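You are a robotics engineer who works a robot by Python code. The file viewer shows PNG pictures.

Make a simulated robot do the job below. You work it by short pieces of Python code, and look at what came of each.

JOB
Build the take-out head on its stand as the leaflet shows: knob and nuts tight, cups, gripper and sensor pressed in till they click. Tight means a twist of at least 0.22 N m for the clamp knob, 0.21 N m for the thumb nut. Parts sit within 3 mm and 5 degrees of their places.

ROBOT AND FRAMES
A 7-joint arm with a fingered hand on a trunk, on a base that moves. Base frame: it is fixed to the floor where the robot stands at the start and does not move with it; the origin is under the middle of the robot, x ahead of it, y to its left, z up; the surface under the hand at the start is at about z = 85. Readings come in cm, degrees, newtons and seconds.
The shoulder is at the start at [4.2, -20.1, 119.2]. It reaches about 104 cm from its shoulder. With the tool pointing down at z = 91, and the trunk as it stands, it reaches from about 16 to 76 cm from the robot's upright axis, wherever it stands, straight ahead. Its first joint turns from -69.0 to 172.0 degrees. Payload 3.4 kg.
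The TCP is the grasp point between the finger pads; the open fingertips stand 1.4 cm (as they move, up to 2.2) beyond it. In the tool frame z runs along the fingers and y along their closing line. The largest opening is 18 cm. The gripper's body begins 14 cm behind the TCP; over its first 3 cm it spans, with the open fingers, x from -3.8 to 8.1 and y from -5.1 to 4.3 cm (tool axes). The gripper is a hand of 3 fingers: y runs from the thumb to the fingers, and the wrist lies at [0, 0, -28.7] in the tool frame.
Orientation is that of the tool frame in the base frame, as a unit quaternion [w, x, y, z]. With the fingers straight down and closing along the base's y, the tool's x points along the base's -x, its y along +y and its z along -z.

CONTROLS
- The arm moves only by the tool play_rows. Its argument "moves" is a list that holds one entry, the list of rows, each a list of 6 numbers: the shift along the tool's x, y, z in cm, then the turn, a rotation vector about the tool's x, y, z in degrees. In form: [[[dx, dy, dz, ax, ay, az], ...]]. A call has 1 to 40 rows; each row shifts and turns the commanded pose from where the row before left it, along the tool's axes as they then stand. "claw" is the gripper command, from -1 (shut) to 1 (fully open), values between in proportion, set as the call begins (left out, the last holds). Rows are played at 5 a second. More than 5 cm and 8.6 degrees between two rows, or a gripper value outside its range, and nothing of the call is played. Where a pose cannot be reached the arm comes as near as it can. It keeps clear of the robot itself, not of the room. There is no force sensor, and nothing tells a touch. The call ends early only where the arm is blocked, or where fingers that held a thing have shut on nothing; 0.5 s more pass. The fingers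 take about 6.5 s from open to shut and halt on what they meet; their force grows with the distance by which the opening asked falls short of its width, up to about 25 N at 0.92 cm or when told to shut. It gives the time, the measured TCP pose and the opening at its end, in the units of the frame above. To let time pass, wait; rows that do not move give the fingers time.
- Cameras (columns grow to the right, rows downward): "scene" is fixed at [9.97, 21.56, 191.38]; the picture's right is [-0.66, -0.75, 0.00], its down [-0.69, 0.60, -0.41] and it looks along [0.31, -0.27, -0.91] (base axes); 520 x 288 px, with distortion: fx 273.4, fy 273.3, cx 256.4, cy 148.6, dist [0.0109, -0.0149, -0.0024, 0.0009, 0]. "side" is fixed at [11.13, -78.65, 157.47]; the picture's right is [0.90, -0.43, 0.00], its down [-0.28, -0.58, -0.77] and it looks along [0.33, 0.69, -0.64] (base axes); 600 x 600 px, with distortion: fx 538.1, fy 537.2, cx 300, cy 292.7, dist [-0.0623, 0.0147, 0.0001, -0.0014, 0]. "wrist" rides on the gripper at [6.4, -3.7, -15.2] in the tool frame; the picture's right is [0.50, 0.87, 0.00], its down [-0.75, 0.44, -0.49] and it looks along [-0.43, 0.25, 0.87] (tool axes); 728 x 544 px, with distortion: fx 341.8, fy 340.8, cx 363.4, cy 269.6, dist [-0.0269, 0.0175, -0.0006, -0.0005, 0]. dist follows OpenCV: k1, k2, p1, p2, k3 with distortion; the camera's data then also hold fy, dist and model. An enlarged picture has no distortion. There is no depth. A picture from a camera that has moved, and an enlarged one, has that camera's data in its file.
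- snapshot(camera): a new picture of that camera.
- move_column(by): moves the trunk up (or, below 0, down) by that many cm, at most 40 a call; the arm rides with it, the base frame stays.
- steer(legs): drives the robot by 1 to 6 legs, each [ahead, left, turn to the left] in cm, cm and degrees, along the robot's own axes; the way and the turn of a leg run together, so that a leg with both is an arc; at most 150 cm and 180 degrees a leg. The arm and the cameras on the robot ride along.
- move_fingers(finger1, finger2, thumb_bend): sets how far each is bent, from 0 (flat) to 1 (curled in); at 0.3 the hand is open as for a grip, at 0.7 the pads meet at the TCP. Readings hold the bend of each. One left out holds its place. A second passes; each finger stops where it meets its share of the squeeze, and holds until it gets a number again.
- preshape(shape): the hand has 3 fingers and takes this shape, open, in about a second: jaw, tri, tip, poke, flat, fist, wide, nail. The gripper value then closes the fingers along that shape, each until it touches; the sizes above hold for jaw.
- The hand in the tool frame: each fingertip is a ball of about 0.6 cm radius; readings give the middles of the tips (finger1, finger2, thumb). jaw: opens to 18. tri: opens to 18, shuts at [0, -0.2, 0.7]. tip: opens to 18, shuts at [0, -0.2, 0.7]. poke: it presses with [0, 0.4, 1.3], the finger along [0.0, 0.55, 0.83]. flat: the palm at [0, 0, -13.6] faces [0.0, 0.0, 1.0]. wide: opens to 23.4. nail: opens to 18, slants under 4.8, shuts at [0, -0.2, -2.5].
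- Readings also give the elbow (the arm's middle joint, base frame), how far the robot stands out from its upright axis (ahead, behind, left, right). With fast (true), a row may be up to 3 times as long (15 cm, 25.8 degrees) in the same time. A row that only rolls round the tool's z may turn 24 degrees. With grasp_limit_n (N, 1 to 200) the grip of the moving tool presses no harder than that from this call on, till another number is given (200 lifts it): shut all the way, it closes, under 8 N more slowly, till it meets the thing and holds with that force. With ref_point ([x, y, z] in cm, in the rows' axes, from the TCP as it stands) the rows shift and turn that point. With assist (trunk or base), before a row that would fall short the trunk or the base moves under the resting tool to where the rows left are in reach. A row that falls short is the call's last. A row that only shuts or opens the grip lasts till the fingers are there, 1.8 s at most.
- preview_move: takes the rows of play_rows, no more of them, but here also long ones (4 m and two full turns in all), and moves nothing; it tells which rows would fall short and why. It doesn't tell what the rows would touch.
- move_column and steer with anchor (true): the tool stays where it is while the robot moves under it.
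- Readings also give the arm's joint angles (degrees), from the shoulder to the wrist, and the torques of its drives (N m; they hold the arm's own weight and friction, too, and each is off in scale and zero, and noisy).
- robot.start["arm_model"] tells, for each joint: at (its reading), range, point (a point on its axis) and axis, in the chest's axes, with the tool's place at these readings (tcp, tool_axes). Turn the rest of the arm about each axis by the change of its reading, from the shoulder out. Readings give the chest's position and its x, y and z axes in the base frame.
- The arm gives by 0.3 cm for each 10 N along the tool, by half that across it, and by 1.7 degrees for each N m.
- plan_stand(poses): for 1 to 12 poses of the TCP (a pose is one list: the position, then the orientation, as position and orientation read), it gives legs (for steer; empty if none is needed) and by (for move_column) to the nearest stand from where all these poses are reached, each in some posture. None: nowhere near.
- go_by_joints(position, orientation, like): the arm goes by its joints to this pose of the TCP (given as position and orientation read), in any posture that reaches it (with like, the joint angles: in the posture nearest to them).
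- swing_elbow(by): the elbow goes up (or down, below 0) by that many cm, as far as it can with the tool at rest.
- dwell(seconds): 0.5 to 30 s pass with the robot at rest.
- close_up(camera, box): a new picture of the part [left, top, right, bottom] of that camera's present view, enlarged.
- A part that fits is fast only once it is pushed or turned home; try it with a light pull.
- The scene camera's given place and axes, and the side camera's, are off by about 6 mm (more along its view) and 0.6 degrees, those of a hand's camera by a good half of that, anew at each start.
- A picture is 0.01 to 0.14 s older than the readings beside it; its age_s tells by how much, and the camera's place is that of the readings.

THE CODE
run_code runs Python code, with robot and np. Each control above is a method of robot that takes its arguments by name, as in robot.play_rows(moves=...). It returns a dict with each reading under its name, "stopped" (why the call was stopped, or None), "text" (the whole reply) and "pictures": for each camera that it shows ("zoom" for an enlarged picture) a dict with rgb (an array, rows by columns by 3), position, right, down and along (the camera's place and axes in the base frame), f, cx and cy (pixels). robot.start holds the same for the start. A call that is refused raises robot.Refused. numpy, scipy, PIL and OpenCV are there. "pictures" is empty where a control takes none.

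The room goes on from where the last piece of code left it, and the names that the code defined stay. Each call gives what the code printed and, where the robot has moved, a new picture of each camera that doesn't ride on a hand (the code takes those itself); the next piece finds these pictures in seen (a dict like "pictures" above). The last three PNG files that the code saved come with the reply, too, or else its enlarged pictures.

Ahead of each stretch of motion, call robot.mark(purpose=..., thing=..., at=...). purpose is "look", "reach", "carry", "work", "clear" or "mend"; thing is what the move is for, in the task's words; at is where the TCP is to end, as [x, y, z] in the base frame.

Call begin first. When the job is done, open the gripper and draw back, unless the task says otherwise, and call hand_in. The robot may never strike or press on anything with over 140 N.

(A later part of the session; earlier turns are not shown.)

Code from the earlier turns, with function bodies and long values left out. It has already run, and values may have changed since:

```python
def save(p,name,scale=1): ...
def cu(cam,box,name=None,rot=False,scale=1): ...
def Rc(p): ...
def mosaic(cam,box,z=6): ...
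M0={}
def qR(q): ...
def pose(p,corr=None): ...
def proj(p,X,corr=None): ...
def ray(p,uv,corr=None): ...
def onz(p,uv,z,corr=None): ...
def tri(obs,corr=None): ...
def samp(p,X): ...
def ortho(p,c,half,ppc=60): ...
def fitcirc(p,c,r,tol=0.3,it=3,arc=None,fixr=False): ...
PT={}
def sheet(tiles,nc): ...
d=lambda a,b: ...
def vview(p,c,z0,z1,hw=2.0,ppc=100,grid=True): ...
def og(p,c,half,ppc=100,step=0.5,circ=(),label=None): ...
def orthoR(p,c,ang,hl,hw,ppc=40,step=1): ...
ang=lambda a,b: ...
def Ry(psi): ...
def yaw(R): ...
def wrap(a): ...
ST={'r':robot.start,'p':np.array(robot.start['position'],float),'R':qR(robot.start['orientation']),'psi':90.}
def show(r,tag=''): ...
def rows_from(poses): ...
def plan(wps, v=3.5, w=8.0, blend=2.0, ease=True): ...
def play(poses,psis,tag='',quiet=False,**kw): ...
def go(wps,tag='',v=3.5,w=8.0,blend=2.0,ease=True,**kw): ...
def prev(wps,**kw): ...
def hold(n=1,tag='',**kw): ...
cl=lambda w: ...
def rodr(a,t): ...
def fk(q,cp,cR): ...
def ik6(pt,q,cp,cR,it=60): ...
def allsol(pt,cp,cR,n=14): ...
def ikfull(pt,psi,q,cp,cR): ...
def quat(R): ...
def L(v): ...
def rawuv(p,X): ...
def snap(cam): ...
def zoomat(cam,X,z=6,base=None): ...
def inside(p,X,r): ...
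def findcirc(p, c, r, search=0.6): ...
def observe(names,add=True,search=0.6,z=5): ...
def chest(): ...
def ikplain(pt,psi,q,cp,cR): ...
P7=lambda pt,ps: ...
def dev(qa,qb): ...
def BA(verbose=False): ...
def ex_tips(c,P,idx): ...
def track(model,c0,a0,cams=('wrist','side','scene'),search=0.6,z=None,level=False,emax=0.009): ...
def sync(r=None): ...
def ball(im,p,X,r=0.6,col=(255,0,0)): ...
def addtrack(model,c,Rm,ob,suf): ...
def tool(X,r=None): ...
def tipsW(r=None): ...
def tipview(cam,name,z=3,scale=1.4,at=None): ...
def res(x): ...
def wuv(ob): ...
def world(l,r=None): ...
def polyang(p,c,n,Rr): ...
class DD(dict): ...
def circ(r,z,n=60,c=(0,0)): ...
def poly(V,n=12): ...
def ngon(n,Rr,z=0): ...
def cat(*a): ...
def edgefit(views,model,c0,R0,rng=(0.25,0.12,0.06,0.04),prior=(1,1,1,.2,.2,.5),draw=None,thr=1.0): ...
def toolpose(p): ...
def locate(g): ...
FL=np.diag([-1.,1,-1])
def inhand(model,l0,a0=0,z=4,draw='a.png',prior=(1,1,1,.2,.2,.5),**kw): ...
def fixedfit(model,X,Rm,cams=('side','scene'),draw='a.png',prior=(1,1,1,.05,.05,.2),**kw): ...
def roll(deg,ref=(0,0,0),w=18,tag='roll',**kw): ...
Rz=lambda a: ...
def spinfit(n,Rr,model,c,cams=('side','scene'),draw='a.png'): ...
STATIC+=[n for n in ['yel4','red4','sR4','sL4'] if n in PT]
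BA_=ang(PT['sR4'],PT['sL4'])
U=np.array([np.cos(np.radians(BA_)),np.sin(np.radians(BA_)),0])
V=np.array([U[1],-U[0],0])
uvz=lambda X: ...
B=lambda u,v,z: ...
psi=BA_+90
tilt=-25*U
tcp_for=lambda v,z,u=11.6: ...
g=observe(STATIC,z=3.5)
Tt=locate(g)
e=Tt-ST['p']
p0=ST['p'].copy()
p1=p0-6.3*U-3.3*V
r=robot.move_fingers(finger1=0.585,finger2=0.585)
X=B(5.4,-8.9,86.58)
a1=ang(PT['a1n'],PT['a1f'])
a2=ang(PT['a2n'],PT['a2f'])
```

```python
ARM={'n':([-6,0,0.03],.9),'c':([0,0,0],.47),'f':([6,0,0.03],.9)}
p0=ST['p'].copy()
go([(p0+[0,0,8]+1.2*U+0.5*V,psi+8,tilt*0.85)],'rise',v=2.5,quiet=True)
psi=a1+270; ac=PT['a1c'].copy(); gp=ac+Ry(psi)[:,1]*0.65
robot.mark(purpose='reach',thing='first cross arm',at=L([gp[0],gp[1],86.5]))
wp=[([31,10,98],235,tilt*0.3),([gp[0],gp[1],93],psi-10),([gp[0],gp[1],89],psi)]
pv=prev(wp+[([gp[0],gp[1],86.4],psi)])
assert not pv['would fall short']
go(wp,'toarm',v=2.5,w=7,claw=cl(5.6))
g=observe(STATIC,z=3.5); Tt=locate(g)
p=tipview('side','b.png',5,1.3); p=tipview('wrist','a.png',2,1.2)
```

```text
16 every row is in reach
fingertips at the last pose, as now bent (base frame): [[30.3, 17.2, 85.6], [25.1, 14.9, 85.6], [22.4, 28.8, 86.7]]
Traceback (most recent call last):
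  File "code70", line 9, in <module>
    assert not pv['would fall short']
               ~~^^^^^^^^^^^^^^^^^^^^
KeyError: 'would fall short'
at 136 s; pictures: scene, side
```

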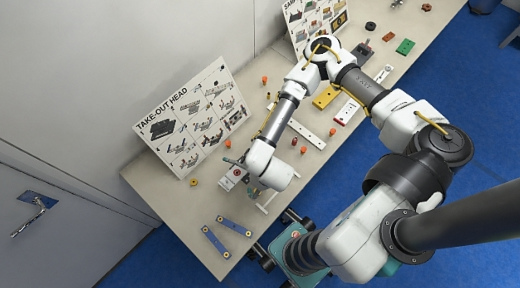

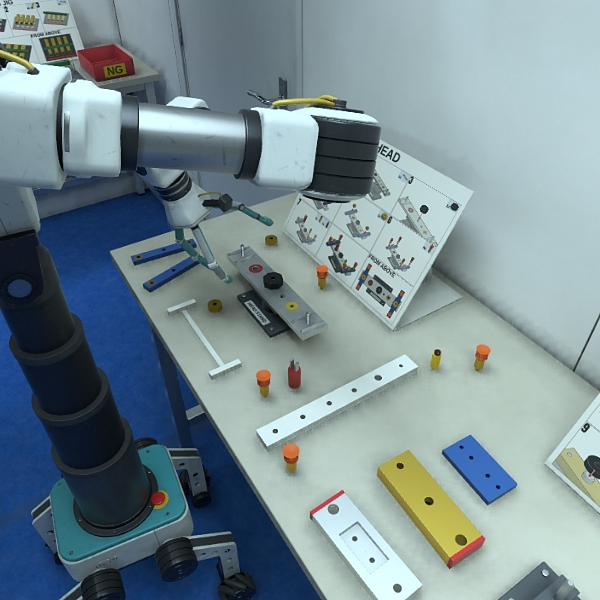

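```python
go(wp,'toarm',v=2.5,w=7,claw=cl(5.6))
g=observe(STATIC,z=3.5); Tt=locate(g)
p=tipview('side','b.png',5,1.3); p=tipview('wrist','a.png',2,1.2)
```

```text
toarm t 139.4 pos [27.26, 17.59, 88.97] err [ 0.17 -0.15 -0.03] rot err [-0.05  0.22  0.21] psi 293.0 w 5.64 stop None
   q [78.7, -5.8, -112.8, 94.4, -103.7, 70.1, -8.1] tq [18.86, -1.82, 8.02, 2.52, 0.77, -0.17, 0.13] tips [[2.89, 1.71, 0.77], [-2.86, 1.71, 0.74], [0.05, -3.42, 0.69]]
seen {'a1f': [-0.14, 0.03], 'a1n': [-0.18, 0.03], 'a2n': [-0.18, 0.05]}
true TCP [27.27 17.48 88.9 ] true-reading [ 0.15 -0.04 -0.05] true-cmd [ 0.18 -0.25 -0.1 ] rot true-cmd [-0.22  0.28  0.07] worst 2.1
at 139 s; pictures: scene, side, b.png, a.png
```

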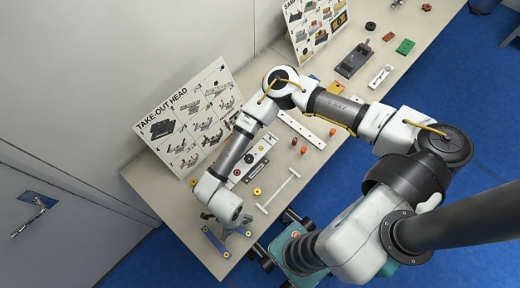

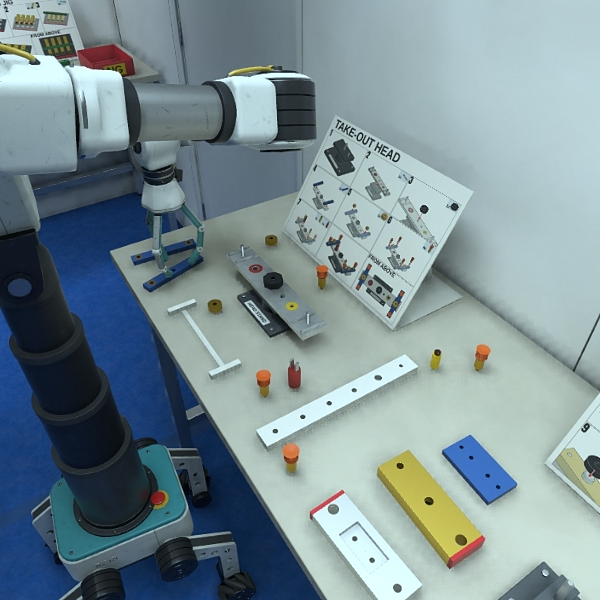

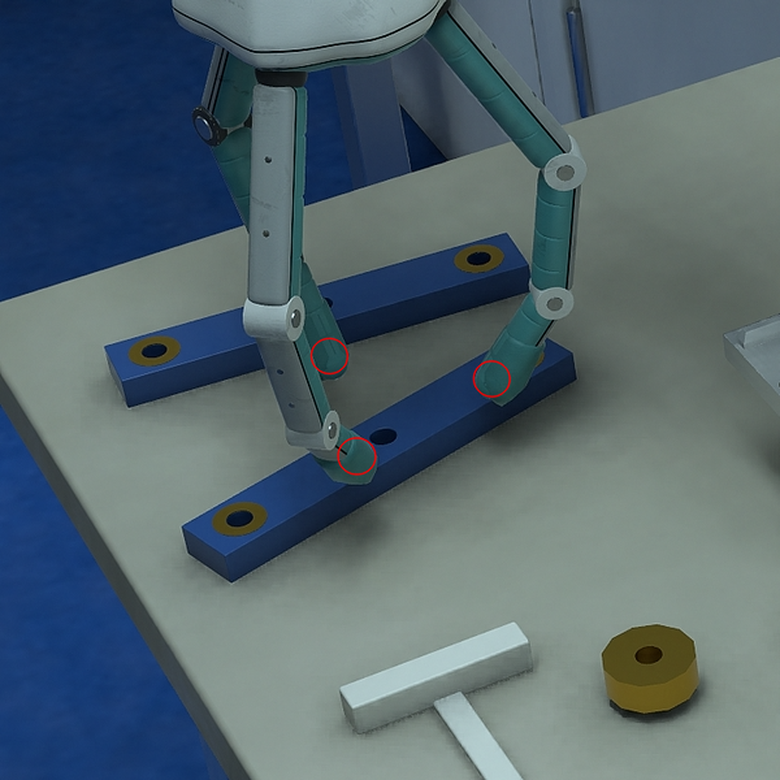

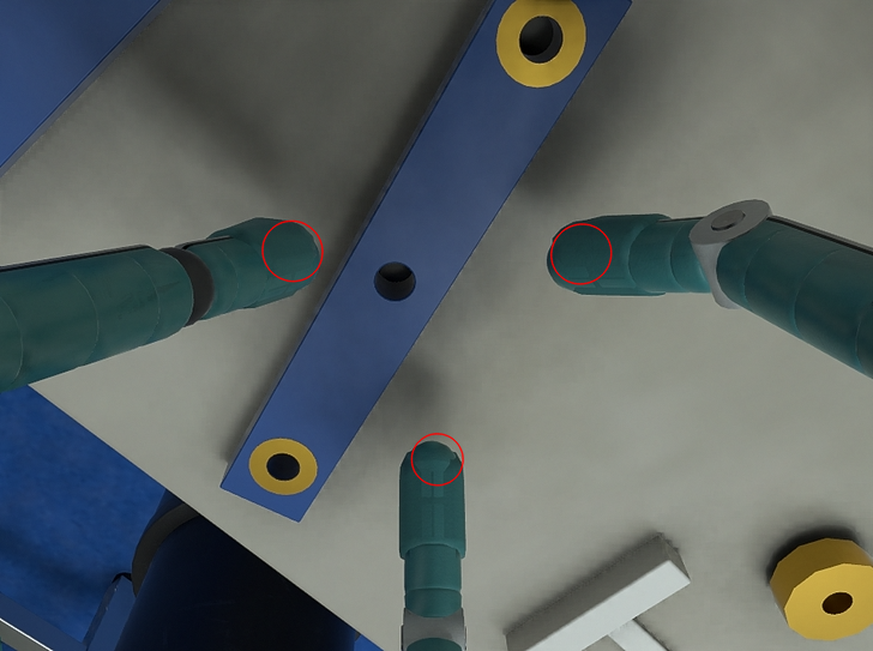

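```python
e=Tt-ST['p']
go([(np.r_[gp[:2],86.45]-e,psi)],'down',v=1.0,claw=cl(4.8))
hold(2,'close',claw=-1,grasp_limit_n=6)
ARMM=cat(circ(.9,.03,40,(6,0)),circ(.9,.03,40,(-6,0)),circ(.47,0,30),poly([[-7.5,-1.2,0],[7.5,-1.2,0],[7.5,1.2,0],[-7.5,1.2,0]],20))
l,Rl=inhand(ARMM,[0,-0.65,0.28],z=1.4,rng=(0.45,0.25,0.12,0.06),prior=(1,1,1,.1,.1,.2))
STATIC=[n for n in STATIC if n[:2]!='a1']
p=tipview('side','b.png',6,1.3); p=tipview('wrist','c.png',4,1.2)
```

```text
down t 140.8 pos [26.92, 17.83, 86.49] err [ 0.02 -0.16 -0.06] rot err [-0.05  0.22  0.1 ] psi 293.0 w 4.92 stop None
   q [76.3, -6.8, -114.5, 92.0, -105.5, 68.7, -8.2] tq [18.82, -3.28, 7.79, 3.19, 0.84, -0.14, 0.2] tips [[2.53, 1.57, 0.69], [-2.66, 1.52, 0.7], [0.04, -3.04, 0.67]]
close t 142.4 pos [26.89, 17.84, 86.45] err [-0.01 -0.15 -0.1 ] rot err [-0.05  0.22  0.1 ] psi 293.0 w 3.08 stop None
   q [76.3, -6.8, -114.5, 92.0, -105.5, 68.6, -8.2] tq [19.64, -2.28, 8.61, 3.51, 0.98, -0.03, 0.1] tips [[1.29, 1.02, 0.59], [-1.5, 1.08, 0.6], [0.08, -2.2, 0.66]]
in tool [ 0.085 -0.572  0.258] axis tilt deg [-0.2   0.85] spin 0.3 inliers 0.83
at 142 s; pictures: scene, side, a.png, b.png, c.png
```

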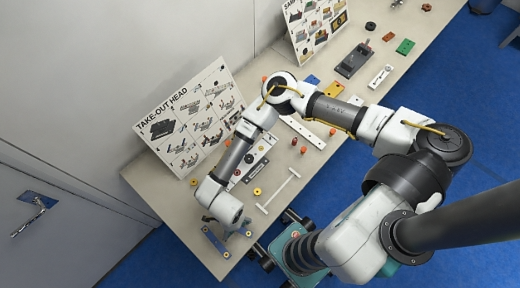

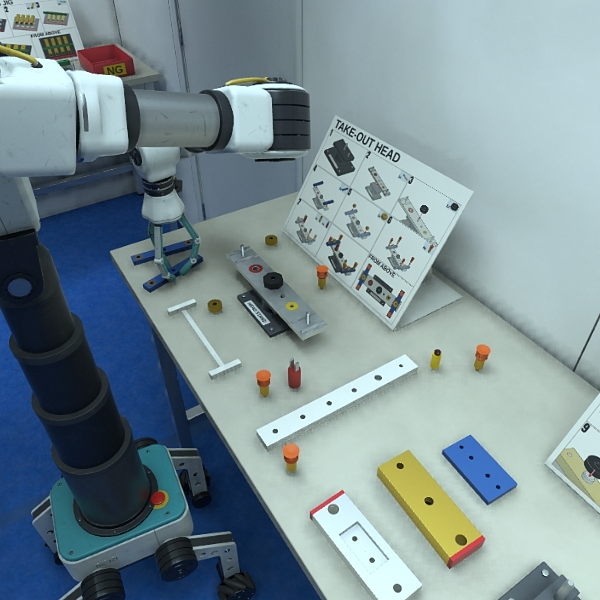

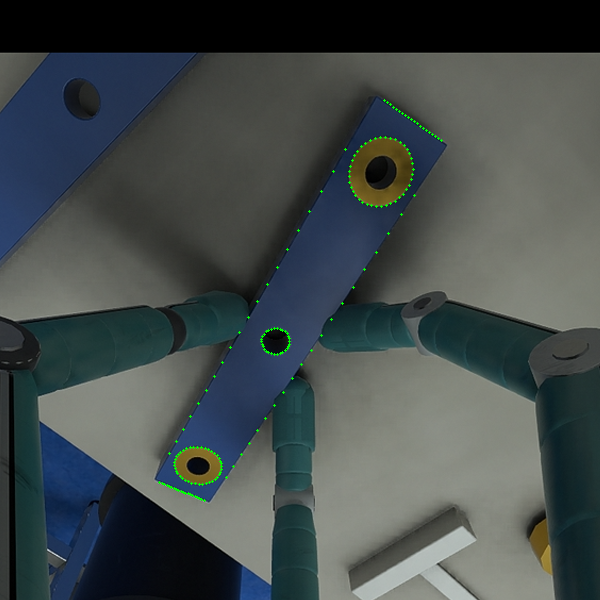

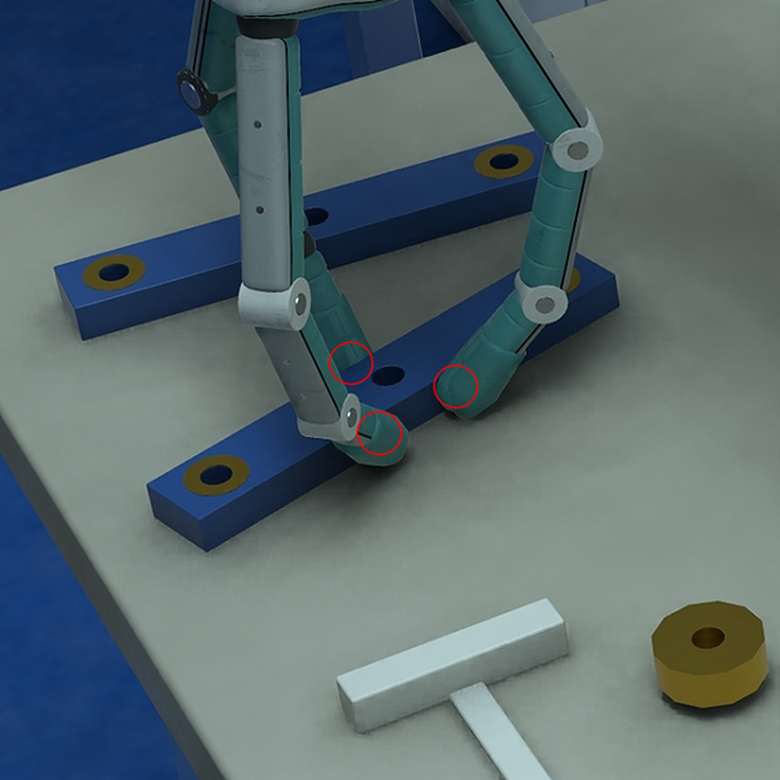

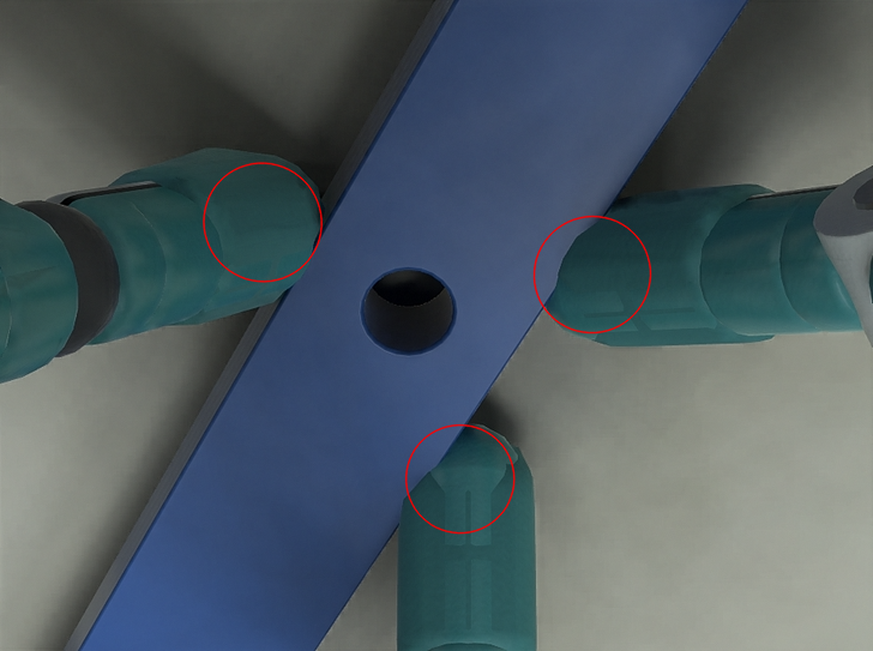

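```python
def carry_arm(stud,l):
    psi0=ST['psi']; p0=ST['p'].copy(); ps=BA_+180
    robot.mark(purpose='carry',thing='cross arm onto the beam',at=L(np.r_[stud[:2],92.5]-Ry(ps)@l))
    go([(p0+[0,0,3],psi0)],'lift',v=1.0,grasp_limit_n=4.5)
    l,Rl=inhand(ARMM,l,z=1.4,rng=(0.45,0.25,0.12,0.06),prior=(1,1,1,.1,.1,.2),draw='c.png')
    assert abs(np.degrees(Rl[:2,2])).max()<4 and l[2]<0.45
    ps=BA_+180-ang([0,0],(FL@Rl)[:2,0]); tg=np.r_[stud[:2],95.3]-Ry(ps)@l
    d=(tg-p0)*[1,1,0]; d/=np.linalg.norm(d)
    go([(np.r_[(p0+2*d)[:2],96.6],psi0+(ps-psi0)*.3),([tg[0],tg[1],96.6],ps),(tg,ps)],'carry',v=1.8,w=4)
    return check_arm(stud,l)
def check_arm(stud,l):
    g=observe(STATIC,z=3.5); Tt=locate(g)
    l,Rl=inhand(ARMM,l,z=1.4,rng=(0.3,0.2,0.12,0.06),prior=(1,1,1,.1,.1,.2),draw='c.png')
    X=Tt+ST['true'][1]@l; Rm=ST['true'][1]@Rl; print('wrist: centre-stud',(X-stud).round(2),'yaw err %.2f'%(ang([0,0],Rm[:2,0])%180-(BA_-90)))
    c,Rm=fixedfit(ARMM,X,Rm,prior=(.2,.2,.2,.02,.02,.02)); print('fixed: centre-stud',(c-stud).round(2),'yaw err %.2f'%(ang([0,0],Rm[:2,0])%180-(BA_-90)))
    return l,c,Rm
STATIC.remove('sR4')
l,c,Rm=carry_arm(PT['sR4'],l)
```

```text
lift t 144.0 pos [26.94, 17.82, 89.43] err [ 0.04 -0.17 -0.12] rot err [-0.05  0.22  0.1 ] psi 293.0 w 3.17 stop None
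   q [78.9, -6.2, -112.3, 94.9, -103.6, 70.7, -7.4] tq [20.08, -1.66, 9.16, 3.49, 1.05, 0.03, 0.11] tips [[1.36, 0.89, 0.6], [-1.46, 0.99, 0.55], [-0.02, -2.3, 0.74]]
in tool [ 0.1   -0.685  0.295] axis tilt deg [ 0.29 -0.05] spin 0.7 inliers 0.85
carry t 149.7 pos [43.61, -15.24, 95.59] err [ 0.17  0.   -0.  ] rot err [-0.11 -0.01  0.12] psi 276.2 w 3.17 stop None
   q [91.3, 45.0, -114.5, 106.7, -96.7, 67.4, -33.3] tq [20.45, -0.1, 8.27, 2.39, 0.85, -0.22, 0.14] tips [[1.36, 0.89, 0.6], [-1.46, 0.99, 0.55], [-0.02, -2.3, 0.74]]
seen {'w1': [0.05, -0.09], 'w2': [0.04, -0.08], 'w3': [0.02, -0.09], 'w4': [0.01, -0.09], 'w5': [0.0, -0.09], 'w6': [0.0, -0.09], 'pin': [-0.02, -0.02], 'c2': [-0.02, -0.08], 'c3': [-0.01, -0.1], 'y2': [0.04, -0.14], 'y3': [0.05, -0.15], 'v1': [0.02, -0.11], 'yel4': [-0.0, -0.03]}
true TCP [ 43.57 -15.34  95.56] true-reading [-0.02  0.04 -0.07] true-cmd [ 0.13 -0.1  -0.04] rot true-cmd [-0.08 -0.11  0.09] worst 0.9
in tool [ 0.099 -0.686  0.286] axis tilt deg [0.2 0.1] spin 0.7 inliers 0.86
wrist: centre-stud [ 0.12 -0.1   1.6 ] yaw err 0.11
fixed fit [ 43.596 -14.66   95.278] tilt [0.3 0.6] spin -172.9 inl 0.88
fixed: centre-stud [ 0.13 -0.11  1.61] yaw err 0.21
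at 150 s; pictures: scene, side, c.png, a.png
```

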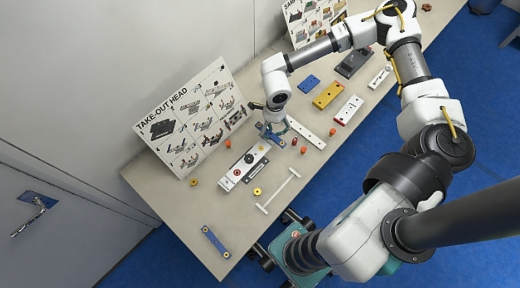

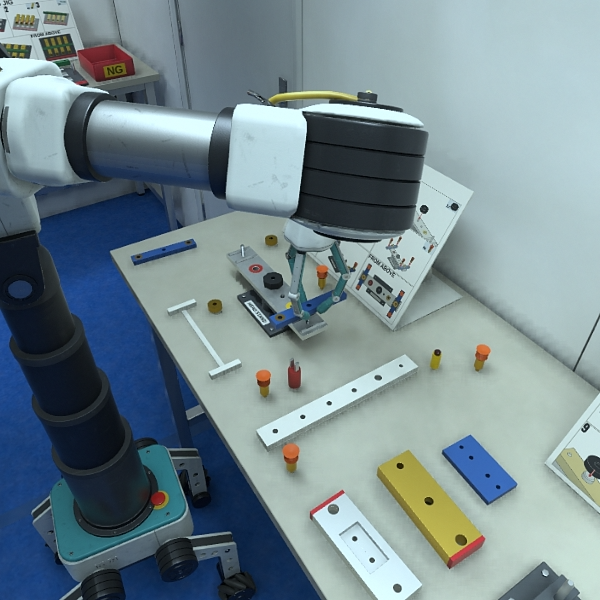

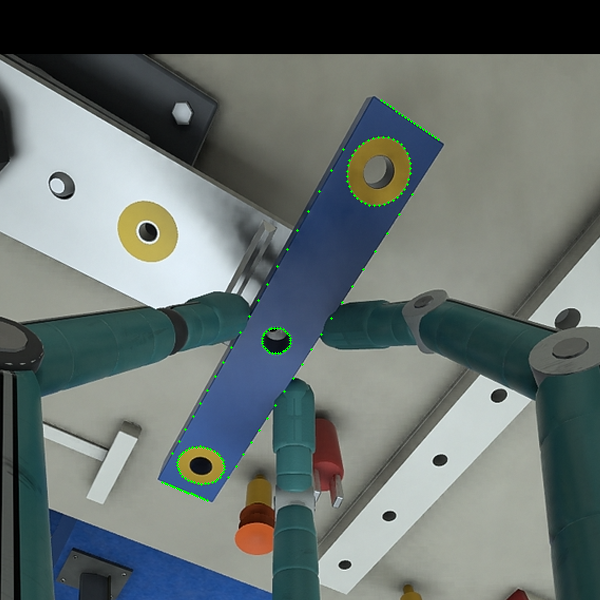

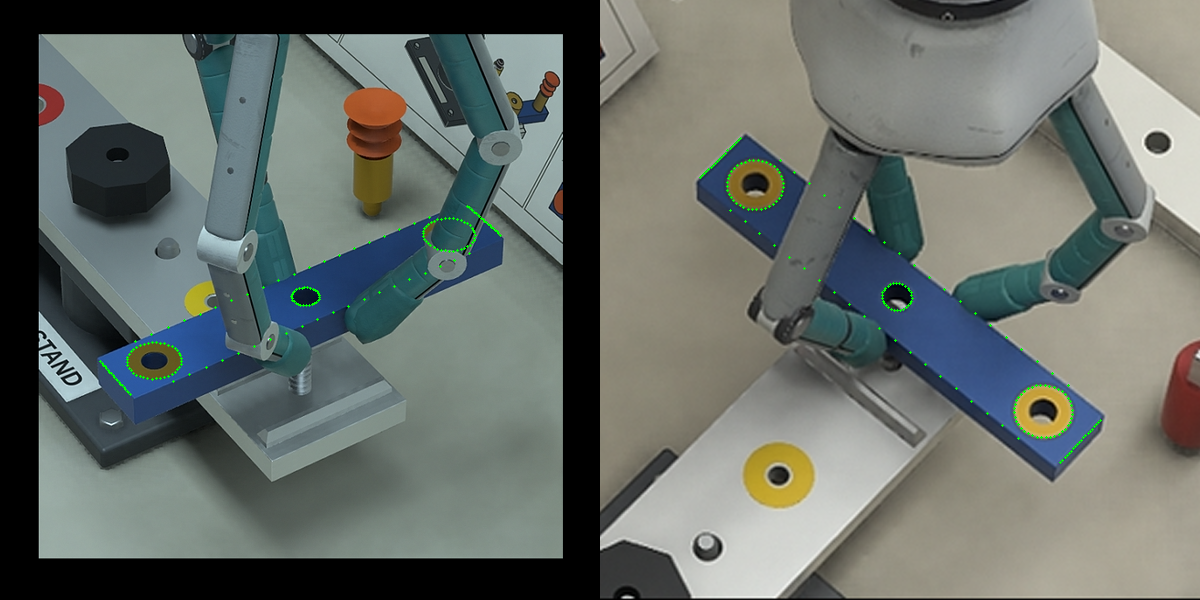

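```python
def lower_arm(stud,c,Rm,l):
    d=np.r_[(stud-c)[:2],0]; ps=ST['psi']-(ang([0,0],Rm[:2,0])%180-(BA_-90)); p0=ST['p'].copy()
    go([(p0+d+[0,0,-0.12],ps),(p0+d+[-0.03,-0.02,92.58-c[2]],ps)],'on',v=0.3,blend=0.1)
    return check_arm(stud,l)
l,c,Rm=lower_arm(PT['sR4'],c,Rm,l)
p=tipview('wrist','b.png',3,1.2)
```

```text
on t 152.6 pos [43.49, -15.3, 92.87] err [ 0.21 -0.15 -0.03] rot err [-0.11 -0.01  0.33] psi 276.0 w 3.18 stop None
   q [88.5, 44.1, -115.1, 105.1, -98.9, 65.3, -33.0] tq [20.76, 0.75, 8.28, 2.28, 0.74, -0.04, 0.08] tips [[1.36, 0.89, 0.6], [-1.46, 0.99, 0.55], [-0.02, -2.3, 0.74]]
seen {'w1': [-0.06, -0.06], 'w3': [-0.09, -0.06], 'w4': [-0.1, -0.06], 'w5': [-0.11, -0.06], 'w6': [-0.12, -0.05], 'pin': [-0.11, 0.01], 'c2': [-0.13, -0.03], 'c3': [-0.14, -0.09], 'y2': [-0.09, -0.18], 'v1': [-0.13, -0.12], 'yel4': [-0.09, 0.0]}
true TCP [ 43.44 -15.31  92.86] true-reading [ 0.09 -0.   -0.04] true-cmd [ 0.16 -0.16 -0.04] rot true-cmd [-0.06 -0.14  0.32] worst 1.3
in tool [ 0.098 -0.697  0.289] axis tilt deg [0.21 0.09] spin 0.7 inliers 0.83
wrist: centre-stud [-0.01 -0.06 -1.1 ] yaw err 0.15
fixed fit [ 43.478 -14.615  92.565] tilt [0.2 0.5] spin -173.0 inl 0.79
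fixed: centre-stud [ 0.01 -0.07 -1.11] yaw err 0.19
at 153 s; pictures: scene, side, c.png, a.png, b.png
```

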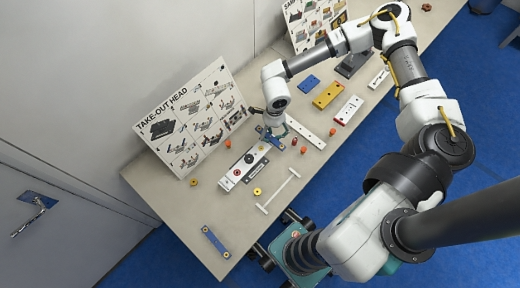

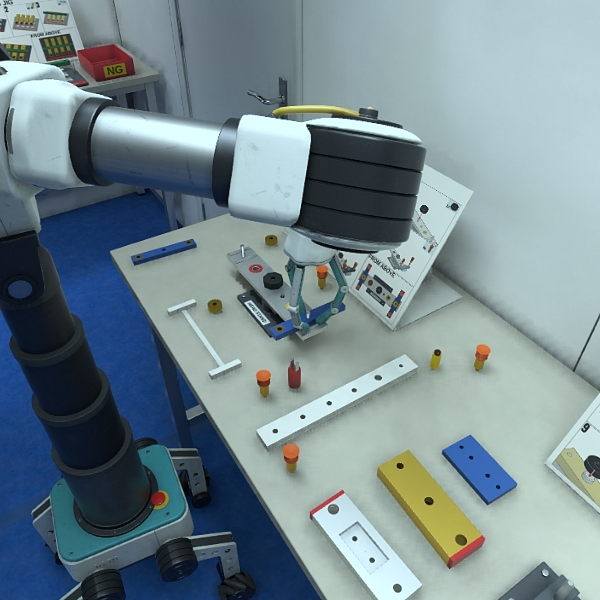

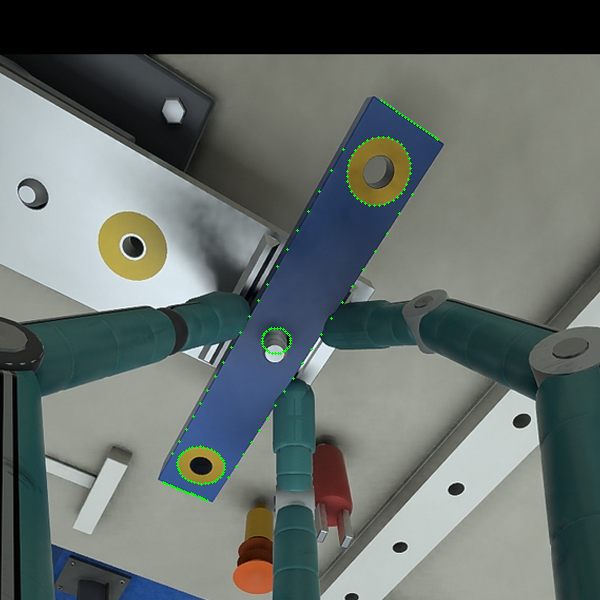

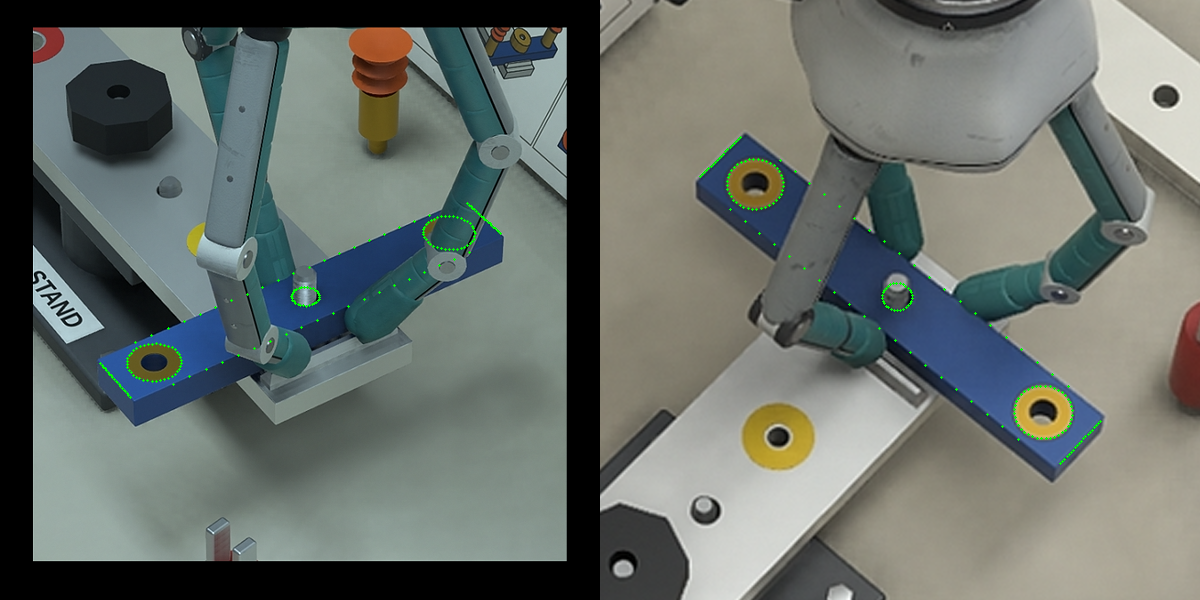

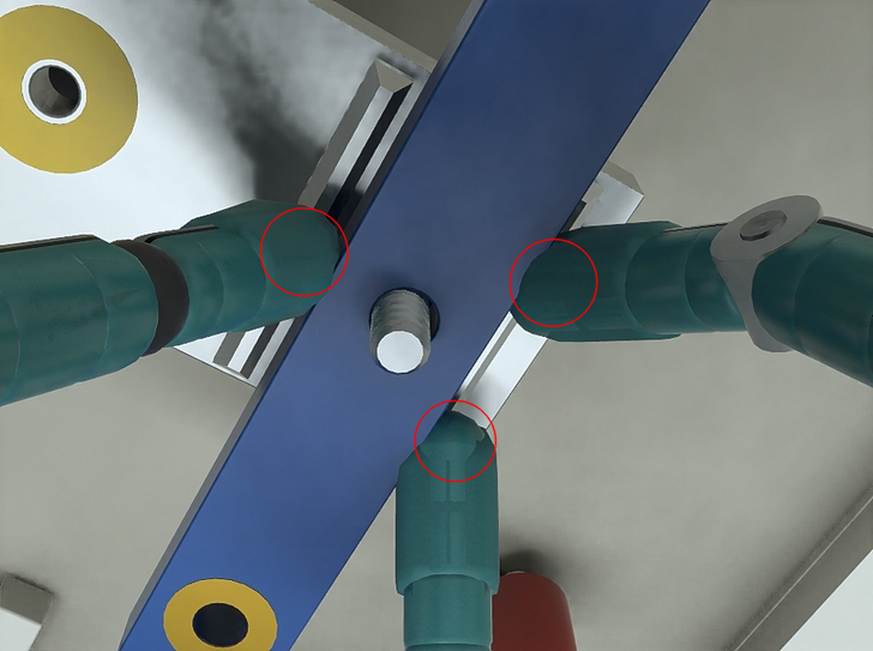

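```python
robot.mark(purpose='clear',thing='first cross arm',at=L(ST['p']+[0,0,4]))
hold(1,'open',claw=cl(4.8))
cR,RmR=fixedfit(ARMM,np.r_[PT['sR4'][:2],92.2],Rm,prior=(.2,.2,.3,.02,.02,.02),draw='c.png'); print(cR-PT['sR4'])
assert cR[2]<92.25
psi=a2+270; ac=PT['a2c'].copy(); gp=ac+Ry(psi)[:,1]*0.65; p0=ST['p'].copy()
robot.mark(purpose='reach',thing='second cross arm',at=L([gp[0],gp[1],86.45]))
wp=[([p0[0],p0[1],97.5],ST['psi']),([gp[0]+2,gp[1]-5,97],psi),([gp[0],gp[1],93],psi),([gp[0],gp[1],89],psi)]
pv=prev(wp+[([gp[0],gp[1],86.4],psi)])
assert 'would fall short' not in pv
go(wp,'toarm',v=3.5,w=7)
g=observe(STATIC,z=3.5); Tt=locate(g)
p=tipview('side','b.png',5,1.3); p=tipview('wrist','a.png',2,1.2)
```

```text
open t 154.0 pos [43.48, -15.31, 92.88] err [ 0.2  -0.16 -0.02] rot err [-0.11 -0.01  0.33] psi 276.0 w 4.81 stop None
   q [88.5, 44.2, -115.1, 105.1, -98.9, 65.3, -33.0] tq [20.33, -0.13, 8.09, 2.2, 0.83, -0.09, 0.14] tips [[2.55, 1.49, 0.72], [-2.63, 1.52, 0.75], [-0.05, -2.96, 0.74]]
fixed fit [ 43.461 -14.6    92.151] tilt [0. 0.] spin -172.8 inl 0.85
[-0.00700713 -0.04949567 -1.52155523]
18 every row is in reach
fingertips at the last pose, as now bent (base frame): [[29.6, 24.9, 85.6], [24.4, 24.6, 85.6], [26.9, 29.3, 85.6]]
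toarm t 158.6 pos [26.91, 26.26, 89.04] err [-0.03 -0.09  0.04] rot err [ 0.   -0.11  0.15] psi 272.4 w 4.82 stop None
   q [76.3, -17.3, -111.1, 80.1, -101.0, 71.5, 9.1] tq [18.5, -3.0, 8.42, 2.84, 0.8, -0.15, 0.13] tips [[2.55, 1.49, 0.72], [-2.63, 1.52, 0.75], [-0.05, -2.96, 0.74]]
seen {'a2f': [-0.02, -0.01], 'a2n': [-0.03, -0.02]}
true TCP [26.85 26.21 89.  ] true-reading [ 0.02  0.01 -0.02] true-cmd [-0.09 -0.15  0.  ] rot true-cmd [-0.05 -0.28  0.21] worst 0.4
at 159 s; pictures: scene, side, c.png, b.png, a.png
```

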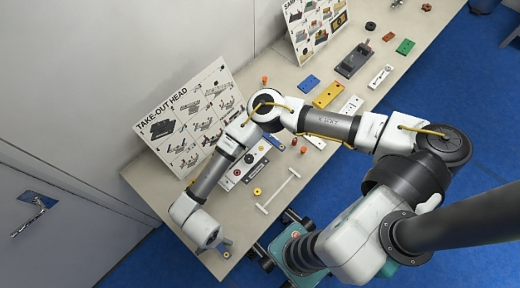

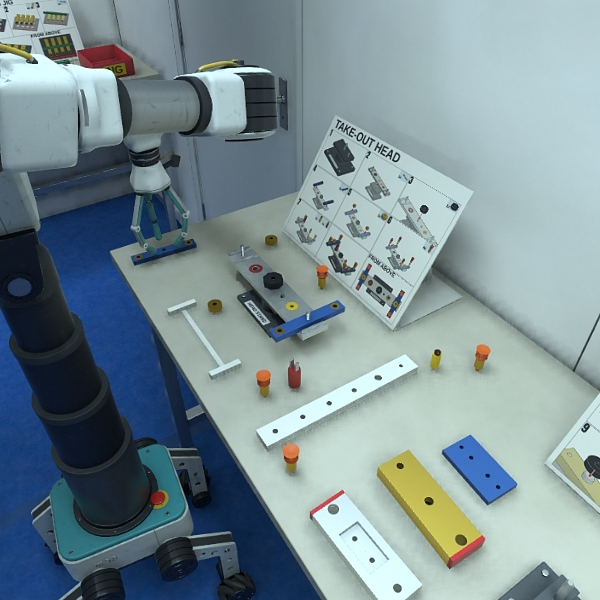

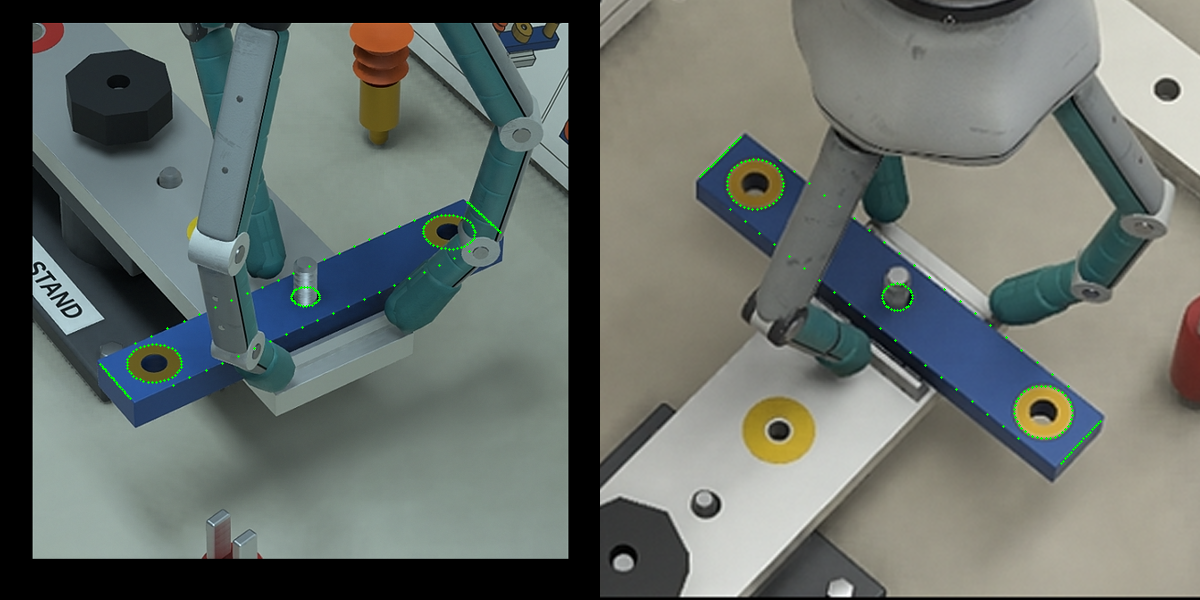

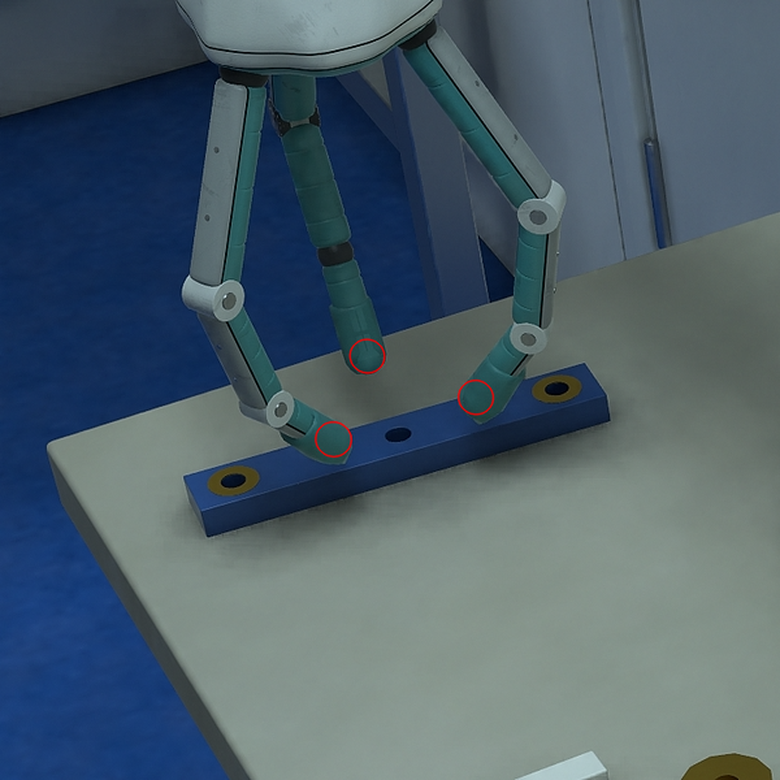

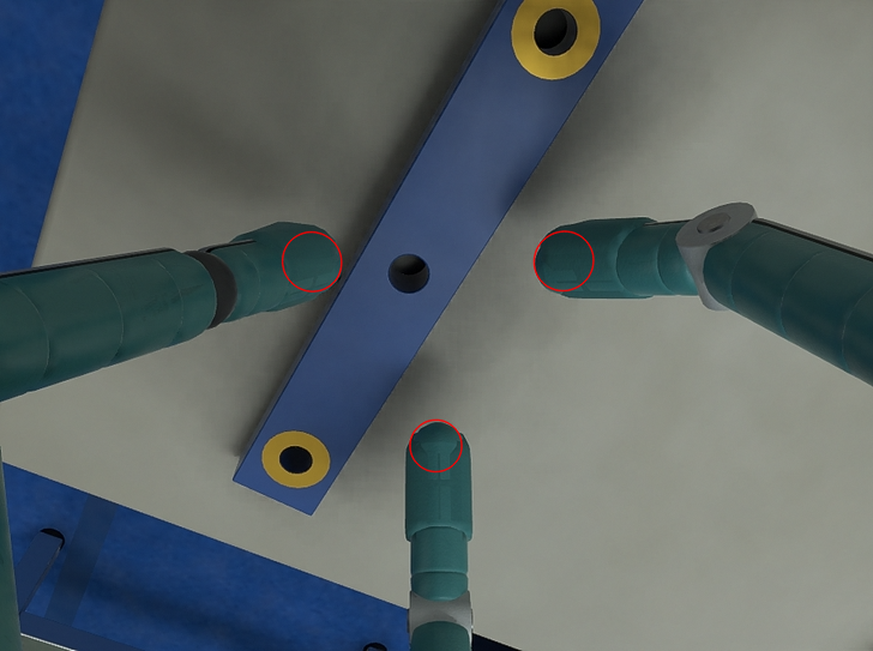

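```python
e=Tt-ST['p']
go([(np.r_[gp[:2],86.45]-e,psi)],'down',v=1.0)
hold(2,'close',claw=-1,grasp_limit_n=6)
l,Rl=inhand(ARMM,[0,-0.6,0.28],z=1.4,rng=(0.45,0.25,0.12,0.06),prior=(1,1,1,.1,.1,.2))
STATIC=[n for n in STATIC if n[:2]!='a2' and n!='sL4']
assert abs(l[0])<0.35 and l[2]<0.38
l,c,Rm=carry_arm(PT['sL4'],l)
```

```text
down t 160.2 pos [27.1, 26.31, 86.38] err [ 0.07 -0.19 -0.07] rot err [ 0.   -0.23  0.15] psi 272.4 w 4.82 stop None
   q [73.9, -17.8, -112.9, 77.2, -102.3, 69.8, 7.8] tq [17.52, -4.6, 8.15, 2.31, 0.76, -0.09, 0.09] tips [[2.55, 1.49, 0.72], [-2.63, 1.52, 0.75], [-0.05, -2.96, 0.74]]
close t 162.6 pos [27.05, 26.3, 86.35] err [ 0.02 -0.2  -0.1 ] rot err [ 0.   -0.11  0.15] psi 272.4 w 3.01 stop None
   q [73.9, -17.7, -112.9, 77.3, -102.3, 69.7, 7.8] tq [18.39, -3.67, 8.04, 2.54, 0.64, -0.17, 0.16] tips [[1.41, 0.96, 0.62], [-1.27, 0.92, 0.58], [0.03, -2.31, 0.69]]
in tool [-0.082 -0.687  0.243] axis tilt deg [0.19 0.42] spin -0.1 inliers 0.83
lift t 164.0 pos [27.06, 26.44, 89.25] err [ 0.03 -0.06 -0.2 ] rot err [ 0.   -0.11  0.15] psi 272.4 w 2.95 stop None
   q [76.4, -17.4, -110.9, 79.8, -100.8, 71.7, 8.7] tq [19.17, -3.32, 9.39, 2.88, 1.11, 0.0, 0.09] tips [[1.53, 0.94, 0.57], [-1.27, 0.92, 0.58], [-0.04, -2.48, 0.74]]
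in tool [-0.068 -0.772  0.294] axis tilt deg [1.03 0.44] spin 0.1 inliers 0.83
carry t 168.2 pos [40.66, 9.42, 95.47] err [ 0.02 -0.11 -0.12] rot err [-0.22 -0.24 -0.07] psi 276.7 w 2.95 stop None
   q [86.3, 10.4, -108.0, 93.4, -95.6, 71.8, -12.0] tq [23.96, -0.45, 8.59, 1.72, 0.96, -0.13, 0.09] tips [[1.53, 0.94, 0.57], [-1.27, 0.92, 0.58], [-0.04, -2.48, 0.74]]
seen {'w3': [-0.01, 0.01], 'w4': [0.01, 0.01], 'c1': [-0.04, -0.01], 'red4': [-0.04, -0.02]}
true TCP [40.73  9.33 95.45] true-reading [0.05 0.02 0.  ] true-cmd [ 0.09 -0.2  -0.14] rot true-cmd [-0.13 -0.4  -0.17] worst 0.8
in tool [-0.073 -0.775  0.291] axis tilt deg [1.   0.46] spin 0.2 inliers 0.84
wrist: centre-stud [ 0.09 -0.2   1.51] yaw err -0.13
fixed fit [40.58  10.097 95.153] tilt [0.9 0.4] spin -173.2 inl 0.83
fixed: centre-stud [ 0.1  -0.19  1.5 ] yaw err -0.02
at 168 s; pictures: scene, side, c.png, a.png
```

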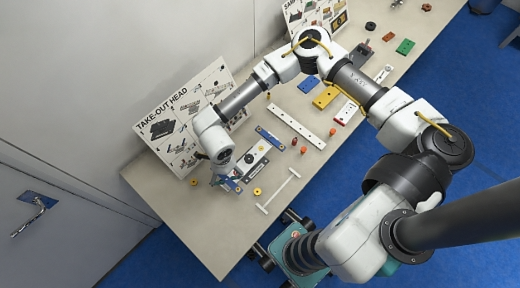

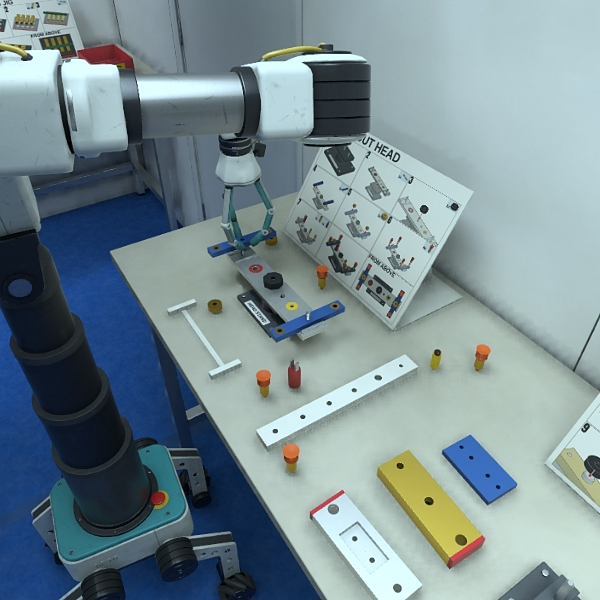

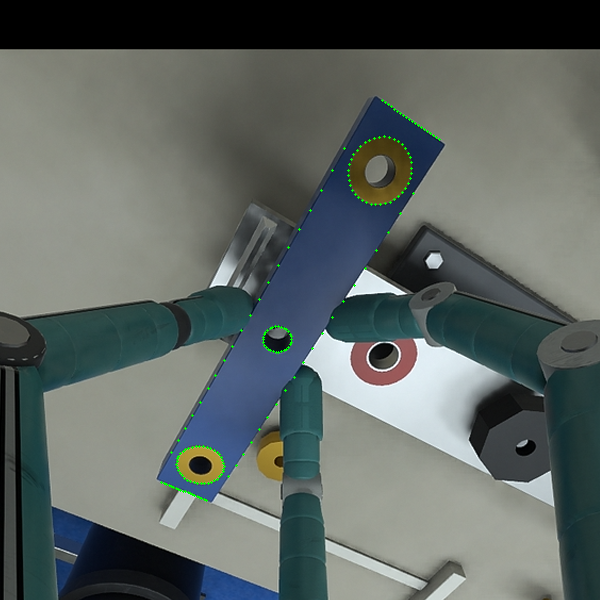

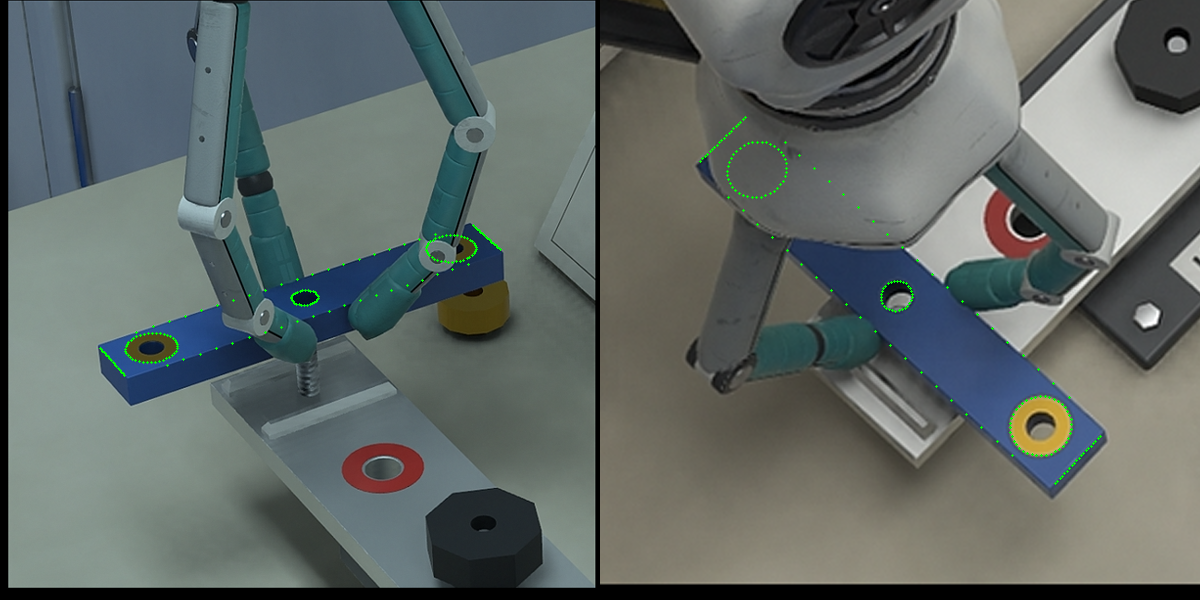

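```python
l,c,Rm=lower_arm(PT['sL4'],c,Rm,l)
p=tipview('wrist','b.png',3,1.2)
```

```text
on t 170.9 pos [40.62, 9.61, 92.88] err [ 0.11 -0.08 -0.14] rot err [-0.22 -0.24 -0.09] psi 276.7 w 2.95 stop None
   q [84.0, 9.7, -109.3, 91.5, -97.4, 70.2, -12.3] tq [22.91, -0.4, 9.11, 1.56, 0.82, -0.21, 0.14] tips [[1.53, 0.94, 0.57], [-1.27, 0.92, 0.58], [-0.04, -2.48, 0.74]]
seen {'w4': [-0.04, 0.0], 'c1': [-0.01, 0.08], 'red4': [-0.03, 0.07]}
true TCP [40.7   9.47 92.9 ] true-reading [ 0.02 -0.08 -0.02] true-cmd [ 0.18 -0.22 -0.12] rot true-cmd [-0.12 -0.32 -0.17] worst 1.2
in tool [-0.071 -0.765  0.319] axis tilt deg [1.32 0.48] spin 0.1 inliers 0.82
wrist: centre-stud [ 0.06 -0.06 -1.08] yaw err -0.21
fixed fit [40.545 10.199 92.606] tilt [0.9 0.5] spin -173.2 inl 0.75
fixed: centre-stud [ 0.06 -0.08 -1.05] yaw err -0.06
at 171 s; pictures: scene, side, c.png, a.png, b.png
```

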